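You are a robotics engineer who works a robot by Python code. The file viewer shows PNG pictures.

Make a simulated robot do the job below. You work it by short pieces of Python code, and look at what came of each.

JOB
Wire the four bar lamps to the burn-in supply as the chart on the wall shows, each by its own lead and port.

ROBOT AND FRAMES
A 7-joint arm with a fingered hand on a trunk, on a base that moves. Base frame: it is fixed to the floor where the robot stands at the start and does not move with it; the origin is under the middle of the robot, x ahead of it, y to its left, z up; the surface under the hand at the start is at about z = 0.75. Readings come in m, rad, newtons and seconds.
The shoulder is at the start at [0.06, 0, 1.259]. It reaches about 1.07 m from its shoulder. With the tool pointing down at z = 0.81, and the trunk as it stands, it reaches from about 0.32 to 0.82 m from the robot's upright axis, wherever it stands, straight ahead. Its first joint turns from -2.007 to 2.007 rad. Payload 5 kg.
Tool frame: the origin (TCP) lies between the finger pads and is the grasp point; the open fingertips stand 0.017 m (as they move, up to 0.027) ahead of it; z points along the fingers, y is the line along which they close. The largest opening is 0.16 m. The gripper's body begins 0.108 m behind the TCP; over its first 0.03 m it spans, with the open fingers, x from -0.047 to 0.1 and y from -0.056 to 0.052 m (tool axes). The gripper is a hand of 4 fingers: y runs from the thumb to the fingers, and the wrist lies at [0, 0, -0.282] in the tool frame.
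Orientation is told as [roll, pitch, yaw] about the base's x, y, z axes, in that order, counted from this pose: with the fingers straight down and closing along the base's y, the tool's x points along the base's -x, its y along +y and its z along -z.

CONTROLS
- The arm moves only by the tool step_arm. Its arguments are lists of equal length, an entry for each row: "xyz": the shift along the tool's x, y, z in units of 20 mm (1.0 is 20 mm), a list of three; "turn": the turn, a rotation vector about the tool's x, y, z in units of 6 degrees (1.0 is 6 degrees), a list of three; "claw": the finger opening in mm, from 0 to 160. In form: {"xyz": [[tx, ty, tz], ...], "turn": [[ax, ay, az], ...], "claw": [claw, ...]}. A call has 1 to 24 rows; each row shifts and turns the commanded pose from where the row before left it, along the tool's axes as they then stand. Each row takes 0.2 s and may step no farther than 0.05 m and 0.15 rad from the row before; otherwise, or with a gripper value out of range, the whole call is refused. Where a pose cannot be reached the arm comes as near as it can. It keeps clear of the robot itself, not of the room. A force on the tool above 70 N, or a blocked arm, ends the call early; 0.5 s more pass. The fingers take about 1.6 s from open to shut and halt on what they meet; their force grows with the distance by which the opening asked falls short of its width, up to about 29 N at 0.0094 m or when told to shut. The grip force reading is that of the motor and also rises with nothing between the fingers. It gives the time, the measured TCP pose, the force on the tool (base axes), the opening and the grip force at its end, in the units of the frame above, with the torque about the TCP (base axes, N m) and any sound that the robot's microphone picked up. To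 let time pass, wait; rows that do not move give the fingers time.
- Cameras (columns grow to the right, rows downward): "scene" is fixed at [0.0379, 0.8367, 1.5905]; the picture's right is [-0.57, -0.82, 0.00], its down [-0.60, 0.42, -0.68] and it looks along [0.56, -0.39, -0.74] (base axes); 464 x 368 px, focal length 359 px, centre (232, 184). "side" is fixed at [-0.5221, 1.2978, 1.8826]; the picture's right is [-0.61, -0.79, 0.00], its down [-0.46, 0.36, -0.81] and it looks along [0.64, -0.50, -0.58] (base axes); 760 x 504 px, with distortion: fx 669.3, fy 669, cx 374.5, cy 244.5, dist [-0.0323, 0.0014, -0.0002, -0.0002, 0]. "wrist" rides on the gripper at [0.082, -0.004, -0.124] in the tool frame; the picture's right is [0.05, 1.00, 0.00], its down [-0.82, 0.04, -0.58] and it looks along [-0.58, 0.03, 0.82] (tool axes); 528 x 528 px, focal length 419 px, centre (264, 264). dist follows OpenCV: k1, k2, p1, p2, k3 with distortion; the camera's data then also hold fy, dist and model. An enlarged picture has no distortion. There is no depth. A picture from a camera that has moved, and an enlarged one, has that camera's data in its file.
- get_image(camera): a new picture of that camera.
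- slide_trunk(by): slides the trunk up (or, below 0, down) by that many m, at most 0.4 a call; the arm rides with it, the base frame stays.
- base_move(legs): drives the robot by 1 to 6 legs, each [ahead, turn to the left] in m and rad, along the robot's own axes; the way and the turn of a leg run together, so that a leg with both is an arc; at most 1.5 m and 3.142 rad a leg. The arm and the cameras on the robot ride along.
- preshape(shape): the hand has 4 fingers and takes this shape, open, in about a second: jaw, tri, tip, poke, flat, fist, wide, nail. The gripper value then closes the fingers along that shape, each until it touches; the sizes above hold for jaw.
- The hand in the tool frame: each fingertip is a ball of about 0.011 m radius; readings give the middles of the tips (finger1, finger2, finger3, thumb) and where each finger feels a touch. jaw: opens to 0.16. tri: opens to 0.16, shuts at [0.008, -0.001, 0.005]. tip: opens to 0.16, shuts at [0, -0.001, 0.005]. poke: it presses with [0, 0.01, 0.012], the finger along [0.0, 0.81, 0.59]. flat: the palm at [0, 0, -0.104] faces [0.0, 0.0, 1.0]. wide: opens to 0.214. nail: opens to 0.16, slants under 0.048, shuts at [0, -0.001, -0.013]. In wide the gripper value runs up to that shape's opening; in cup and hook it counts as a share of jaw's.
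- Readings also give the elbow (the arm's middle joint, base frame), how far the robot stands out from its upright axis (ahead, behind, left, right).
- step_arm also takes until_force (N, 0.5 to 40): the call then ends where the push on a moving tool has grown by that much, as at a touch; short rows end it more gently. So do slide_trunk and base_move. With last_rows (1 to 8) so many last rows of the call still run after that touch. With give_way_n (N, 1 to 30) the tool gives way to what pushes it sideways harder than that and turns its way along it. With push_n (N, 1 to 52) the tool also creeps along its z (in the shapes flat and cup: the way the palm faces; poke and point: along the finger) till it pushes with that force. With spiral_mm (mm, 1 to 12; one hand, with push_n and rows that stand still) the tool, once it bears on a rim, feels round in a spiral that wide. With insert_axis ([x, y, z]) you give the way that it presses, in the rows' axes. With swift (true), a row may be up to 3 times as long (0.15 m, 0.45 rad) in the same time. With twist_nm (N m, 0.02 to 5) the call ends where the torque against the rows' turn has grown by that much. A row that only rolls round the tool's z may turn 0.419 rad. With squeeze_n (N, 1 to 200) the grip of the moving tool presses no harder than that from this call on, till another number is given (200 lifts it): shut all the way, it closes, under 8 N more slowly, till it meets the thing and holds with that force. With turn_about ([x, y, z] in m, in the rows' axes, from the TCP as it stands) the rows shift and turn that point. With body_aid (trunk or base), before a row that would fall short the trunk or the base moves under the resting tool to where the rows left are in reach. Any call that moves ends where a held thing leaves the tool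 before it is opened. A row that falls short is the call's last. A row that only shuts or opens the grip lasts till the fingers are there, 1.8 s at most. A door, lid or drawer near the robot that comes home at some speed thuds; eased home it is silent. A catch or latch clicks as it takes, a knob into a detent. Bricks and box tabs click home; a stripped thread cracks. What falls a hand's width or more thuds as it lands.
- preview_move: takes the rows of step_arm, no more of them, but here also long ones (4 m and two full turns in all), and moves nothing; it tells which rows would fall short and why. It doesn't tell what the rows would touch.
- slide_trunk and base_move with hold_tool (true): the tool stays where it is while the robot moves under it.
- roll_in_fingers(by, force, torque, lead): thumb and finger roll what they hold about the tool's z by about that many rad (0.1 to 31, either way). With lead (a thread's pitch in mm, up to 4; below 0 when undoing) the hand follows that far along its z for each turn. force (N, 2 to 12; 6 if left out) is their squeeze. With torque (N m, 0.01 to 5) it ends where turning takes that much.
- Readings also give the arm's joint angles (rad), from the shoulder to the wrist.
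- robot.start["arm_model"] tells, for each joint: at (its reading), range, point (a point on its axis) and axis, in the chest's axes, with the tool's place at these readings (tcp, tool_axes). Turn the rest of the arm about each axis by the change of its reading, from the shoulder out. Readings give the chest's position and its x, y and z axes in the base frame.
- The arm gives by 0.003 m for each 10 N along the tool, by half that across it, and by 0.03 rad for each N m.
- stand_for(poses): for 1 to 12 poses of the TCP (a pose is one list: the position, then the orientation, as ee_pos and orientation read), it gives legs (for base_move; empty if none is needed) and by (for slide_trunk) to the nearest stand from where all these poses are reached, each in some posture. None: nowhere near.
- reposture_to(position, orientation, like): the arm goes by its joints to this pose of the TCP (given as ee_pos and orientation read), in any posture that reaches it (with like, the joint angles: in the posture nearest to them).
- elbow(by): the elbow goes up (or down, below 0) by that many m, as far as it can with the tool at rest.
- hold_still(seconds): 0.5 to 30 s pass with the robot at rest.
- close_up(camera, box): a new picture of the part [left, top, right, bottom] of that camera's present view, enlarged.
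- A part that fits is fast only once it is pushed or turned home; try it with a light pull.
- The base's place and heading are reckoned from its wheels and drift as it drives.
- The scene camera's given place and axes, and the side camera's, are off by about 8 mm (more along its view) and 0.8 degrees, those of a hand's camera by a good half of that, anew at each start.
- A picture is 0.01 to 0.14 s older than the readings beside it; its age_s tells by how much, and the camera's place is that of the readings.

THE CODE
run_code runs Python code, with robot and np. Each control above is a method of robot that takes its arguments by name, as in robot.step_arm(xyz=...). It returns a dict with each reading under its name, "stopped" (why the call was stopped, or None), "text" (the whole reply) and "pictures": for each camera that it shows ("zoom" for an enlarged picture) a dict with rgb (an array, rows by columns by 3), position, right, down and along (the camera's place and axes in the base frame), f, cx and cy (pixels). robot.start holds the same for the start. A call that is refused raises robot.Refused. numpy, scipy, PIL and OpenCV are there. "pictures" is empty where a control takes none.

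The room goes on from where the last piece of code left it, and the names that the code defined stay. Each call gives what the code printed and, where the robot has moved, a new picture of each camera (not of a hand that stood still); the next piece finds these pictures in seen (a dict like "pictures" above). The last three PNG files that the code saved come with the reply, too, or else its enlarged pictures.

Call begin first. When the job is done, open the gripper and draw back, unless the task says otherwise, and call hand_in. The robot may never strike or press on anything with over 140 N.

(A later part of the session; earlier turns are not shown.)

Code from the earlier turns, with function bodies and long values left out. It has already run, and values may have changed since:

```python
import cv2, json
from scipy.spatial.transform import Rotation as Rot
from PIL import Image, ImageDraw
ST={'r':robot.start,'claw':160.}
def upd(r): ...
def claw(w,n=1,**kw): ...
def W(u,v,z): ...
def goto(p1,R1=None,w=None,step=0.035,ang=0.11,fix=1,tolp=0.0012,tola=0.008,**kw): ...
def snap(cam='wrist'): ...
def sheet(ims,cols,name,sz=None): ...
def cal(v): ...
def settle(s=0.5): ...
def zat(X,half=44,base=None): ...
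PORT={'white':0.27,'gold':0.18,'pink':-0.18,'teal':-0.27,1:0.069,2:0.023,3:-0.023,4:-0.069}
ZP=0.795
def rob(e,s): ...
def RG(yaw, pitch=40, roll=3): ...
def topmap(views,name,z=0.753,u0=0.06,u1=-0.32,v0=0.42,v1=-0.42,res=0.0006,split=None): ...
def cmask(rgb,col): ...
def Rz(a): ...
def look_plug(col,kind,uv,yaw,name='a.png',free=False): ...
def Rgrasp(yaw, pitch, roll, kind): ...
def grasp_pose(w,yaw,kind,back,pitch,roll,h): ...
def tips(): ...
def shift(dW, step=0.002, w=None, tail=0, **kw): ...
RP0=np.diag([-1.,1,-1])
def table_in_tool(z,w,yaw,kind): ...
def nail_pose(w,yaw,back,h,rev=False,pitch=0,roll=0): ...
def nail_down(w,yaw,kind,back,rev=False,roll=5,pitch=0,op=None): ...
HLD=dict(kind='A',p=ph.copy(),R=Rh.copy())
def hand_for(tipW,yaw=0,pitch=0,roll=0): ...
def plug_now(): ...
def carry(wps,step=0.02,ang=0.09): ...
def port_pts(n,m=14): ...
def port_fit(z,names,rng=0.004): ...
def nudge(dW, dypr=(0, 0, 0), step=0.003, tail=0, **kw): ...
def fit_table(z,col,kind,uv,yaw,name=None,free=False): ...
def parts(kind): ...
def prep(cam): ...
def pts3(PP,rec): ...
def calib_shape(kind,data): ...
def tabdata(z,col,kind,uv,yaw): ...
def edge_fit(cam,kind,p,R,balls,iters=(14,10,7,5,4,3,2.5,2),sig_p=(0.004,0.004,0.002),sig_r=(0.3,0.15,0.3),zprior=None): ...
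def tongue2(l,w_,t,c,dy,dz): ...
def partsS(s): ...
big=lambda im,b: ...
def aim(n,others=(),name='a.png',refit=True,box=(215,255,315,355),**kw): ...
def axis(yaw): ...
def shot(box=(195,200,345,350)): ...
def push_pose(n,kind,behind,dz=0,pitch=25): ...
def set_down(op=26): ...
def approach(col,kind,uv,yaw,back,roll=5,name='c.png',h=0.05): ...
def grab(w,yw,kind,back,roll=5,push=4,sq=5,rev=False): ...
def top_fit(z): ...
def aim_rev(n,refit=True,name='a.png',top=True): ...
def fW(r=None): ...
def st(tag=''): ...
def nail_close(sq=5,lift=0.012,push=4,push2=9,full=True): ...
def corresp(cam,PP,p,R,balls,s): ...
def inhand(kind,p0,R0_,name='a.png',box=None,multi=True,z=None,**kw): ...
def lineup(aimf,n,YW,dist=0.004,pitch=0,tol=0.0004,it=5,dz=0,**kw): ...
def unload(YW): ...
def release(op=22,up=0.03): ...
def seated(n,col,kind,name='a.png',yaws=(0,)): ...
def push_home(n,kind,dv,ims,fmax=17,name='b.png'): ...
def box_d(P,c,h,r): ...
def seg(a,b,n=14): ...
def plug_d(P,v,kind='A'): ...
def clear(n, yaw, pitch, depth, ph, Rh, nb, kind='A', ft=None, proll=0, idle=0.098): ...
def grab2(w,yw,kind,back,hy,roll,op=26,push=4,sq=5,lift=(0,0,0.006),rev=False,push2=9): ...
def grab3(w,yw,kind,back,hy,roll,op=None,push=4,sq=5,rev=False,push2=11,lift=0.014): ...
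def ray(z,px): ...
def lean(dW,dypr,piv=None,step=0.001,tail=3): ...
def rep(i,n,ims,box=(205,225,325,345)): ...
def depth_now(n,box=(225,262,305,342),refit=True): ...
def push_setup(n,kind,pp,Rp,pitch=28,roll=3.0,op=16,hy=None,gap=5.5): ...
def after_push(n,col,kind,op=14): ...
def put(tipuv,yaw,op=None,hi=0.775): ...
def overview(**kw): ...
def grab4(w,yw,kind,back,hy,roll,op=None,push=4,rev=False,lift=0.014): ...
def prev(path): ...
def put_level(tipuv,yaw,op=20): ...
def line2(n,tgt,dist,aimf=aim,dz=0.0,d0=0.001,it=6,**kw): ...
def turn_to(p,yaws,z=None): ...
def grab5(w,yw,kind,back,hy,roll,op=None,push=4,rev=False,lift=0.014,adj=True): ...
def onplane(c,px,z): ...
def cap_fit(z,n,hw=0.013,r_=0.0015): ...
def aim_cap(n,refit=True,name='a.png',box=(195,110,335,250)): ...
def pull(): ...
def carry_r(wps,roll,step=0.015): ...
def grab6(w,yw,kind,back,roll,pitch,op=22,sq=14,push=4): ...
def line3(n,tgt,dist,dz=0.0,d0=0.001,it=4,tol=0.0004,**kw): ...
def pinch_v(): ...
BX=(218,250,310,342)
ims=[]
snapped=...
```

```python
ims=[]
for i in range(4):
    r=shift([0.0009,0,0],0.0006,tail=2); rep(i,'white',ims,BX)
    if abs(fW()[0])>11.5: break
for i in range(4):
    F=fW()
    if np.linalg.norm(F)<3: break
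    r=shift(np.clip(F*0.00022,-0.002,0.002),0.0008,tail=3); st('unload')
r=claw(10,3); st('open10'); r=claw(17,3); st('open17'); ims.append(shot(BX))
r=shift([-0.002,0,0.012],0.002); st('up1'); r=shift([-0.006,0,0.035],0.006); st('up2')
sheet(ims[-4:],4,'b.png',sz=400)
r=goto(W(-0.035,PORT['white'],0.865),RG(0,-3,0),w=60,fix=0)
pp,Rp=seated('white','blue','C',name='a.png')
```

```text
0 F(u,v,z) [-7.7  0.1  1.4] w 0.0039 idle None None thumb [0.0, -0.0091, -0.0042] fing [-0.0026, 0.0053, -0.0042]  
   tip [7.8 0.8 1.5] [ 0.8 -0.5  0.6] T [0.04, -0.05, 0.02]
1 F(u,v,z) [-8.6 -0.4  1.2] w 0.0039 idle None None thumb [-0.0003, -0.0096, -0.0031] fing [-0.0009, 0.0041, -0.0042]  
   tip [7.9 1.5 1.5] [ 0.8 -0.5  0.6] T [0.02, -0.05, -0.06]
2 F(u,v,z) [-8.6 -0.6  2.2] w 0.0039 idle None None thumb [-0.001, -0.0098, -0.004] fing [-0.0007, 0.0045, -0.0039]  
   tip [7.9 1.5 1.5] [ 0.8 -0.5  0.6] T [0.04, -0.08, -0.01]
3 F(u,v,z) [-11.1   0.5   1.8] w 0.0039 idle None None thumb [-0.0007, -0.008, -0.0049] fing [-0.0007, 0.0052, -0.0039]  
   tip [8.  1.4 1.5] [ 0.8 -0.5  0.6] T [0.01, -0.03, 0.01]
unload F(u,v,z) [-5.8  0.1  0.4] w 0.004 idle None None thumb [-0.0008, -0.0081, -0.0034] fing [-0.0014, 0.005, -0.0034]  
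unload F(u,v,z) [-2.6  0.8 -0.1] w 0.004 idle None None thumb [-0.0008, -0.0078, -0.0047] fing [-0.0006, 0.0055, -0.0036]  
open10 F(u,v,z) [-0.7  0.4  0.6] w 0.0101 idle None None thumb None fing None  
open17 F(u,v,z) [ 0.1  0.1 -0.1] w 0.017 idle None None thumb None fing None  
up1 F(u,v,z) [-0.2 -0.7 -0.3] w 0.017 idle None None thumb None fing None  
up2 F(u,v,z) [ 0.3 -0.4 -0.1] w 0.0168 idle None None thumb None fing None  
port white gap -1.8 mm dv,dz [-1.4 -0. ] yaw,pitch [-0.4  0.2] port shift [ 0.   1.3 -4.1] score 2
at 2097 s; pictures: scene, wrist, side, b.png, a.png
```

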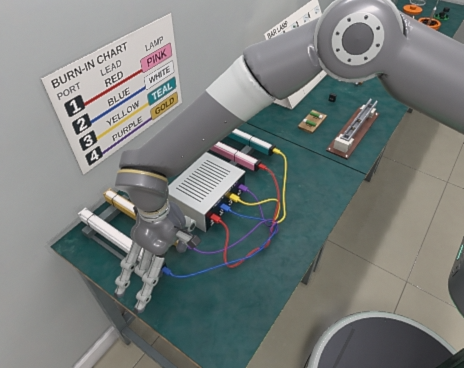

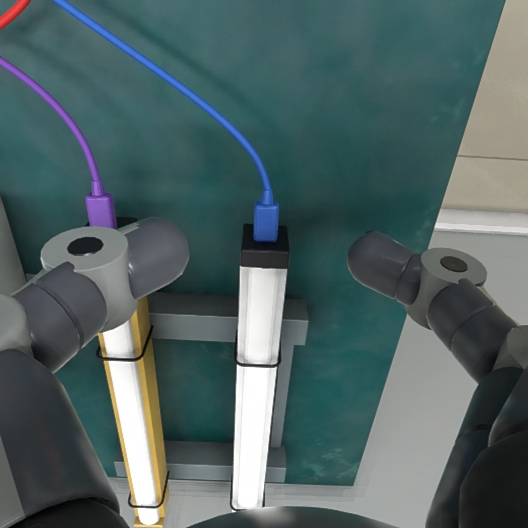

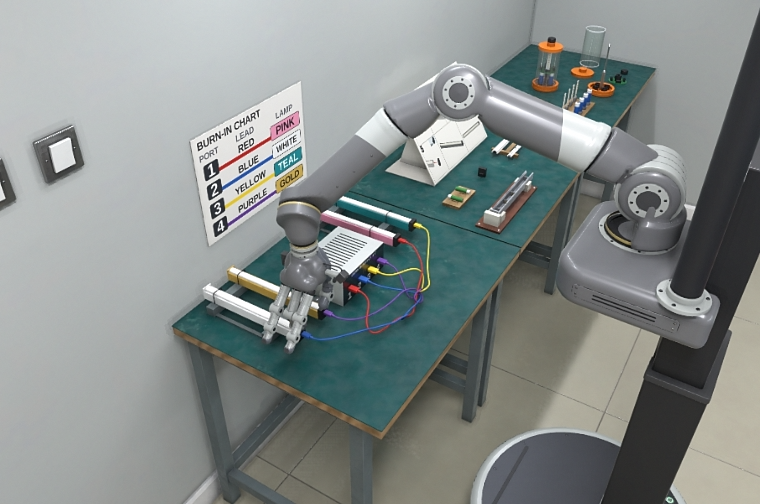

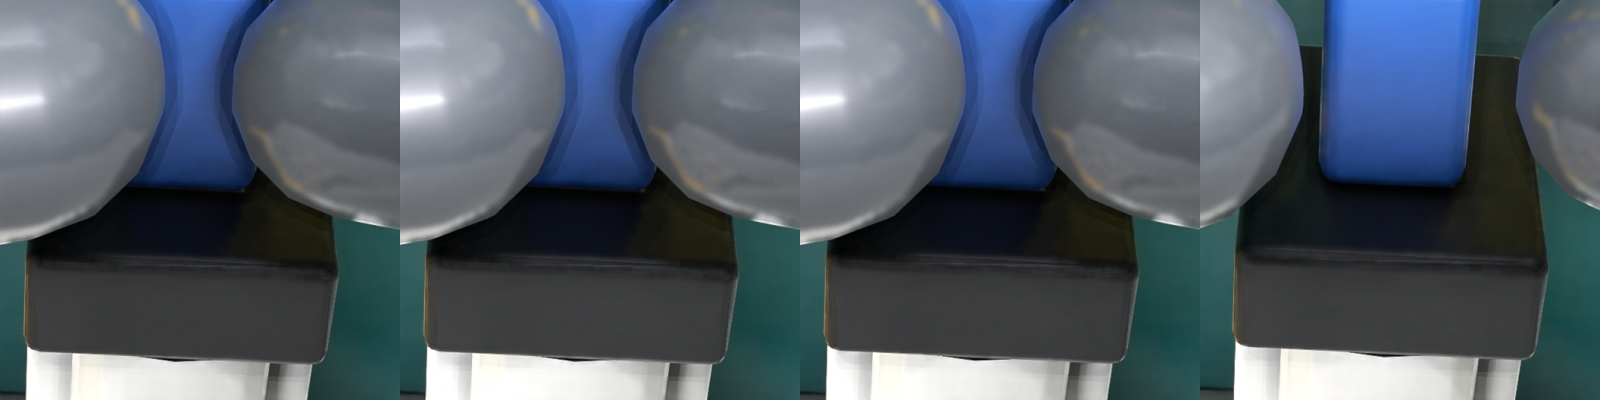

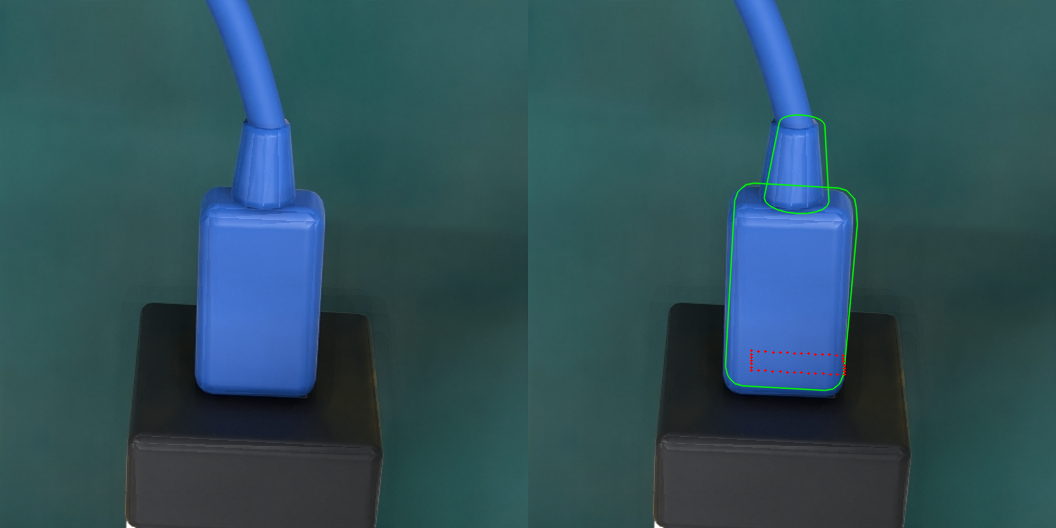

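```python
def check_all(name='a.png'):
    ims=[]
    for v,ns in ((0.225,('white','gold')),(0.046,(1,2)),(-0.046,(3,4)),(-0.225,('pink','teal'))):
        r=goto(W(0.04,v,0.885),RG(0,-12,0),w=120,fix=0,step=0.03); assert not r['stopped']
        settle(); b=cal(snap())
        for n in ns:
            z=zat(W(-0.008,PORT[n],ZP),44,b); im=z['rgb'].copy(); cv2.putText(im,str(n),(10,40),0,1.3,(255,255,255),2); ims.append(im)
    sheet(ims,4,name,sz=400)
r=goto(W(-0.03,0.26,0.89),RG(0,-5,0),fix=0)
check_all()
```

```text
at 2106 s; pictures: scene, wrist, side, a.png
```

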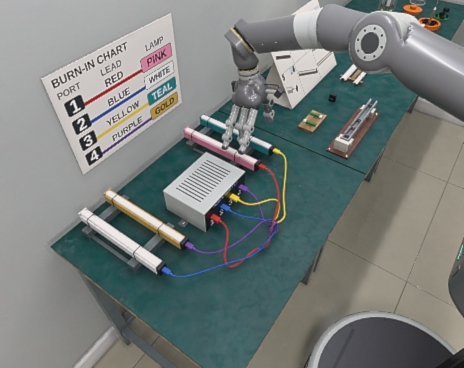

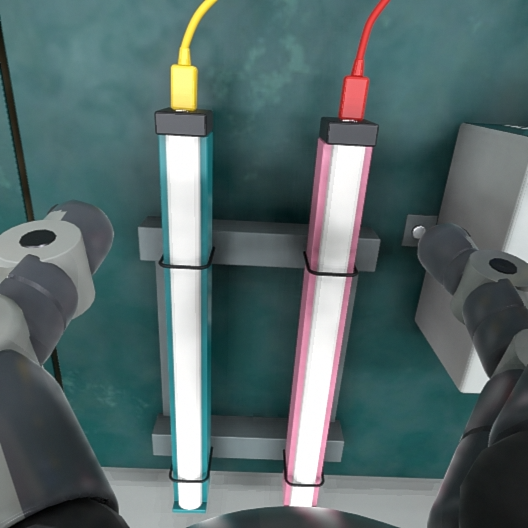

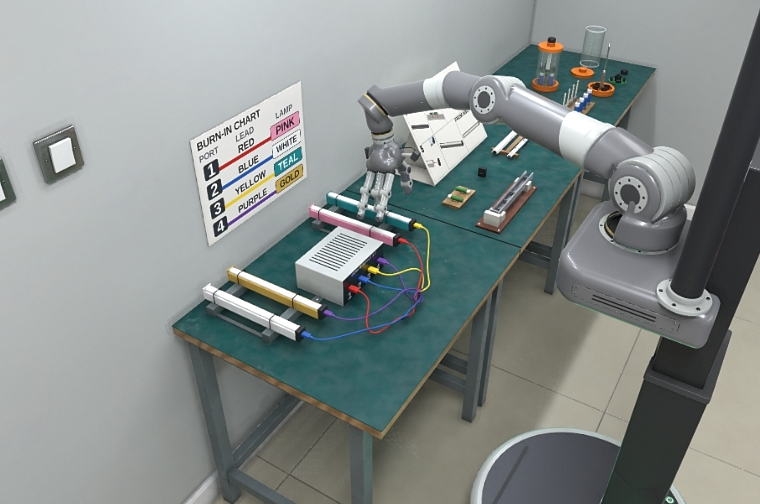

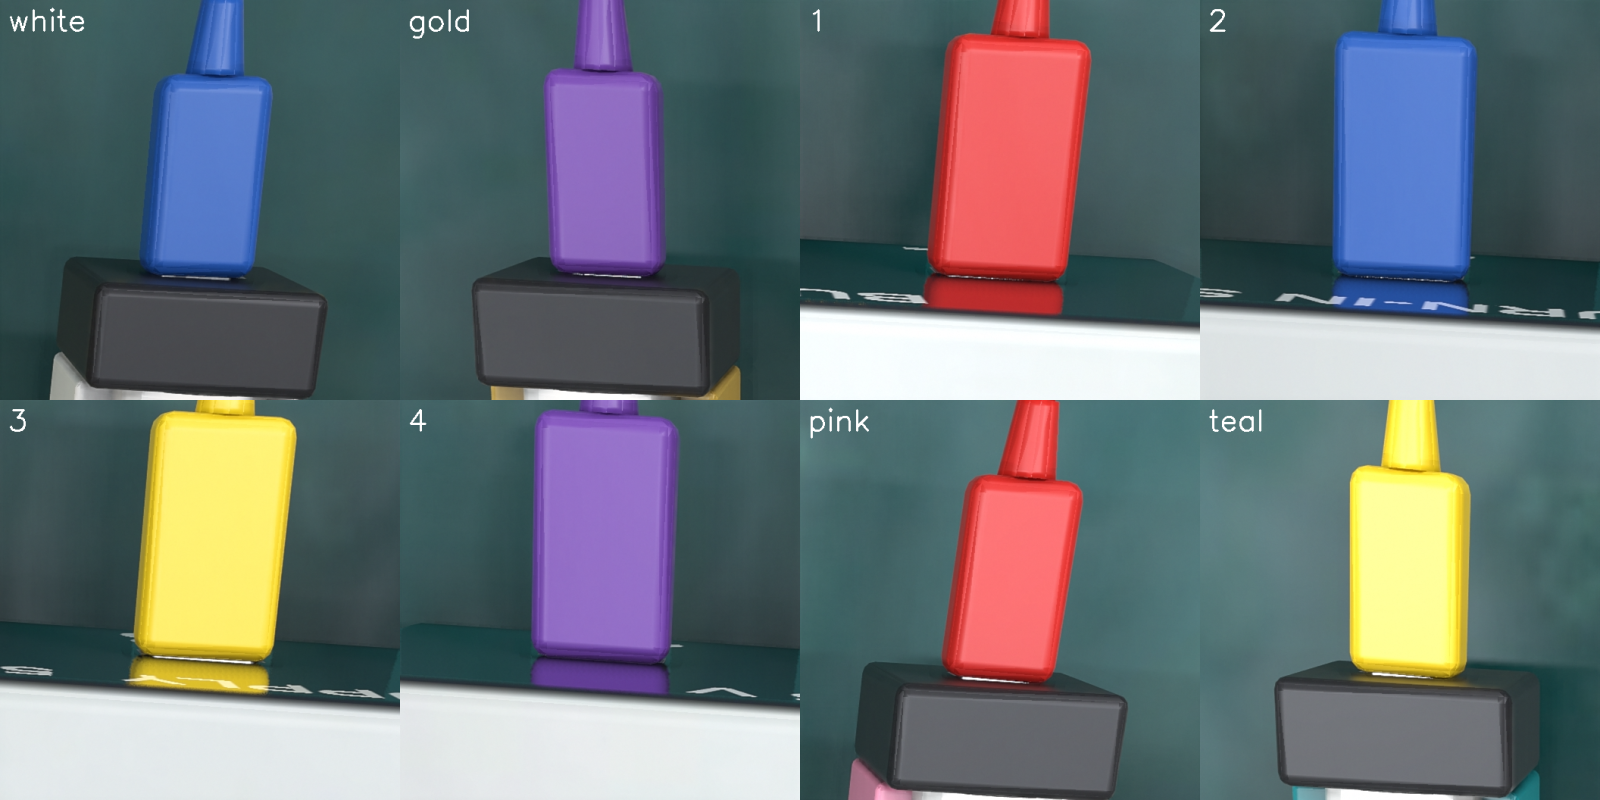

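```python
r=goto(W(-0.05,-0.2,0.95),RG(0,0,0),w=120,fix=0)
r=goto(W(-0.22,-0.12,1.04),RG(0,0,0),w=160,fix=0); st('clear')
r=upd(robot.hold_still(seconds=15)); print(r['text'][:260], r.get('heard'))
now=robot.get_image(camera='side')['pictures']['side']['rgb']; s0=robot.start['pictures']['side']['rgb']
Image.fromarray(np.hstack([s0,now])).save('a.png')
a=robot.close_up(camera='scene',box=[30,5,330,305])['pictures']['zoom']['rgb']
b=robot.close_up(camera='side',box=[285,195,455,355])['pictures']['zoom']['rgb']
Image.fromarray(np.hstack([cv2.resize(a,None,fx=700/a.shape[0],fy=700/a.shape[0],interpolation=cv2.INTER_CUBIC),cv2.resize(b,None,fx=700/b.shape[0],fy=700/b.shape[0],interpolation=cv2.INTER_CUBIC)])).save('b.png')
```

```text
clear F(u,v,z) [ 0.  -0.4  0.1] w 0.1598 idle None None thumb None fing None  
time: 2123.7
ee_pos: [0.4298, 0.279, 1.0423]
orientation: [-0.004, 0.0, 0.357]
contact_force: [-0.6, -0.1, -0.1]
mean force: [-0.04, 0.0, 0.08]
ft_torque: [-0.02, 0.0, 0.02]
grip_width: 0.1598
gripper_force: 0.1
shape: nail
fingertips: [[0.0296, 0.1248, -0.014 None
at 2124 s; pictures: scene, wrist, side, a.png, b.png
```

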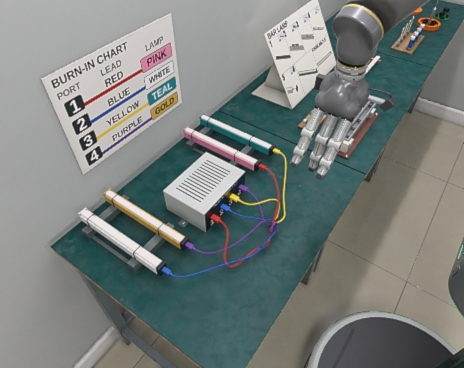

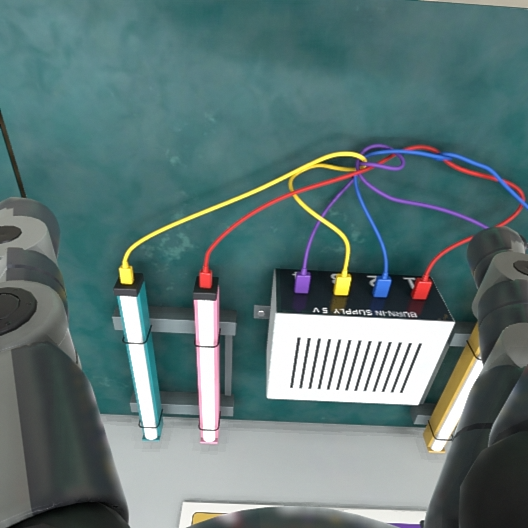

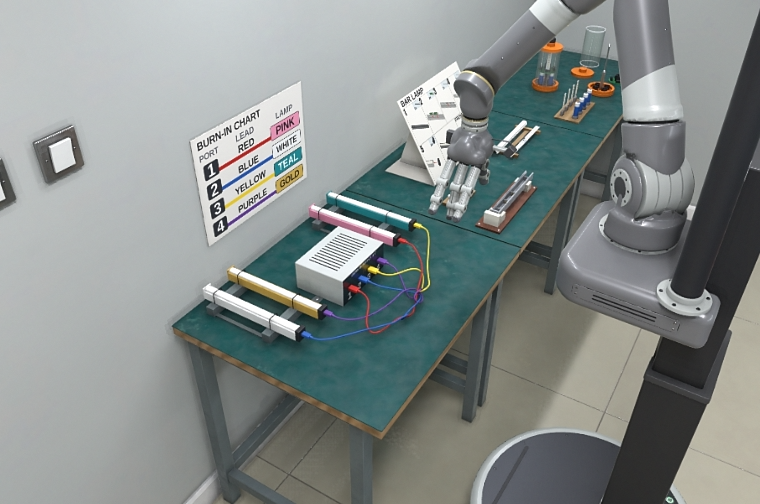

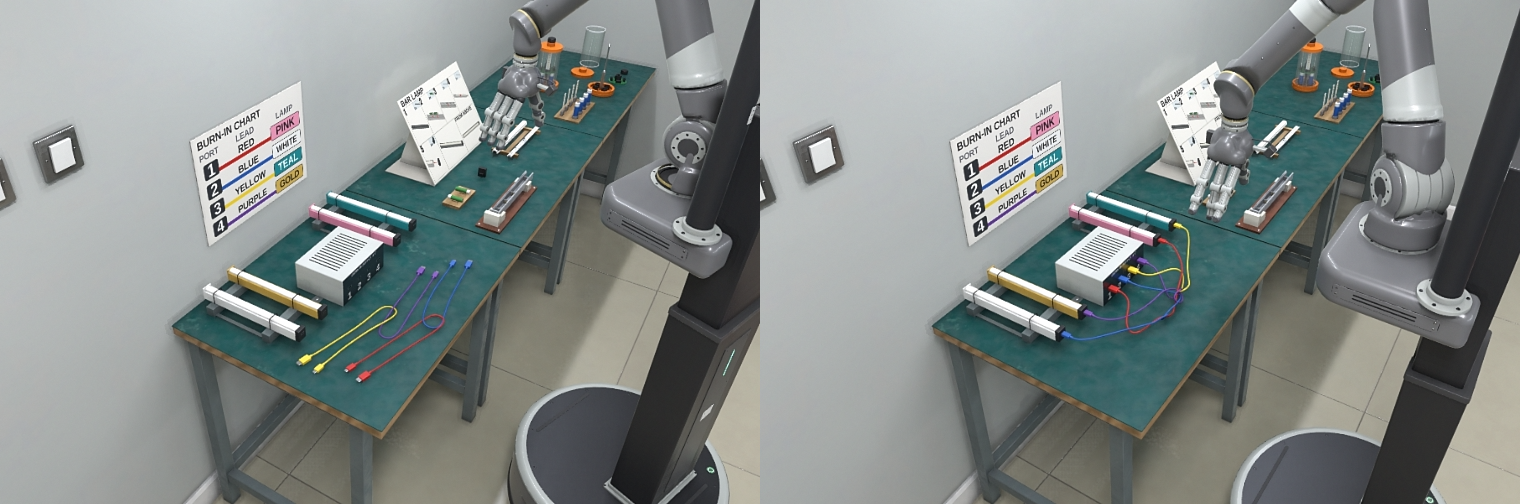

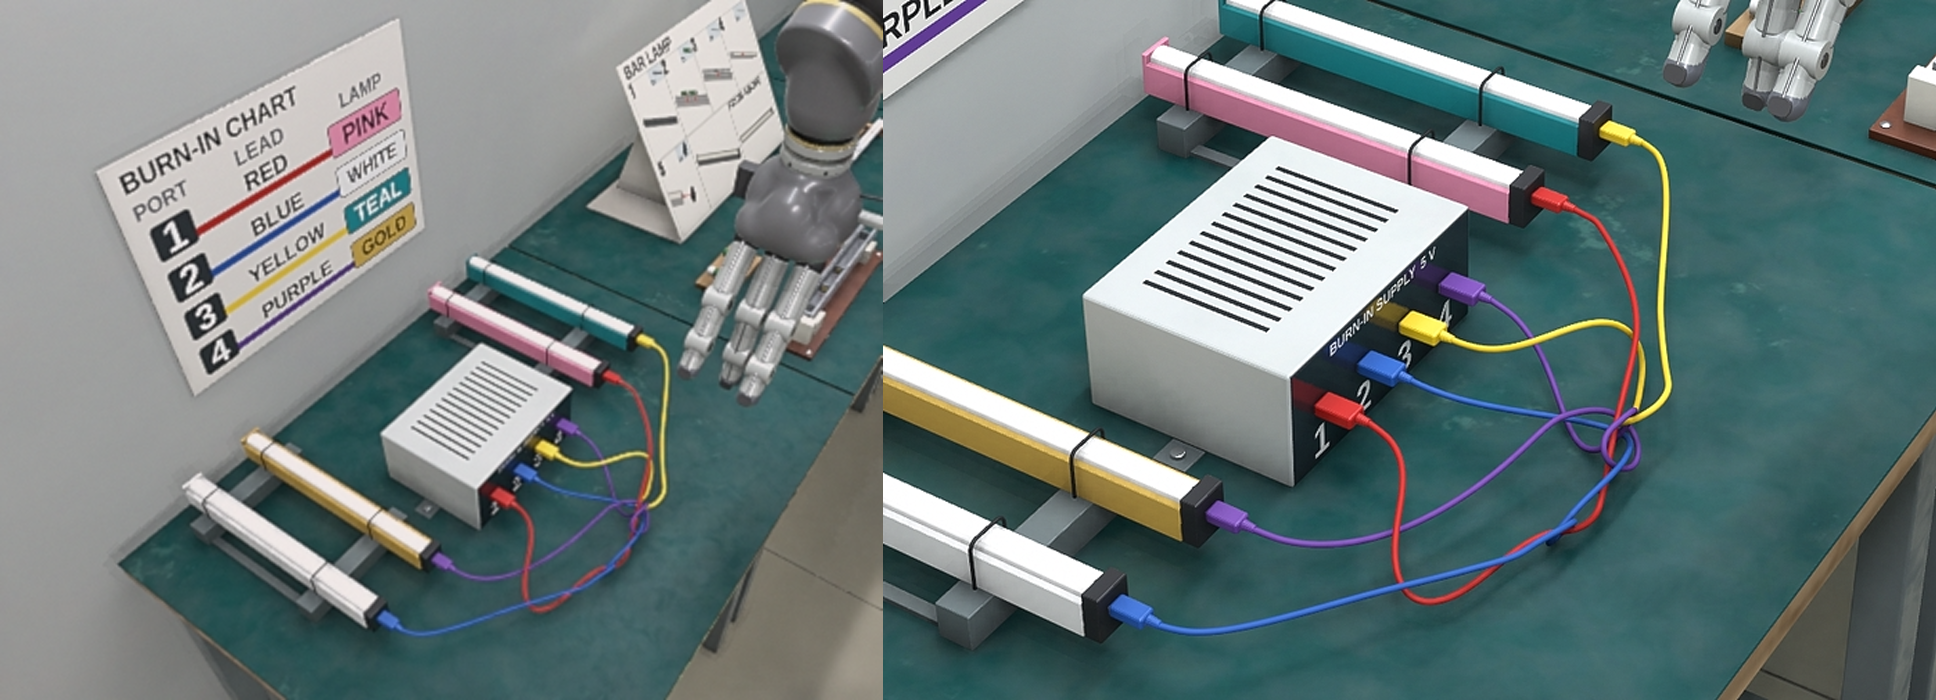

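Request:
hand_in()

```text
Handed in.
```

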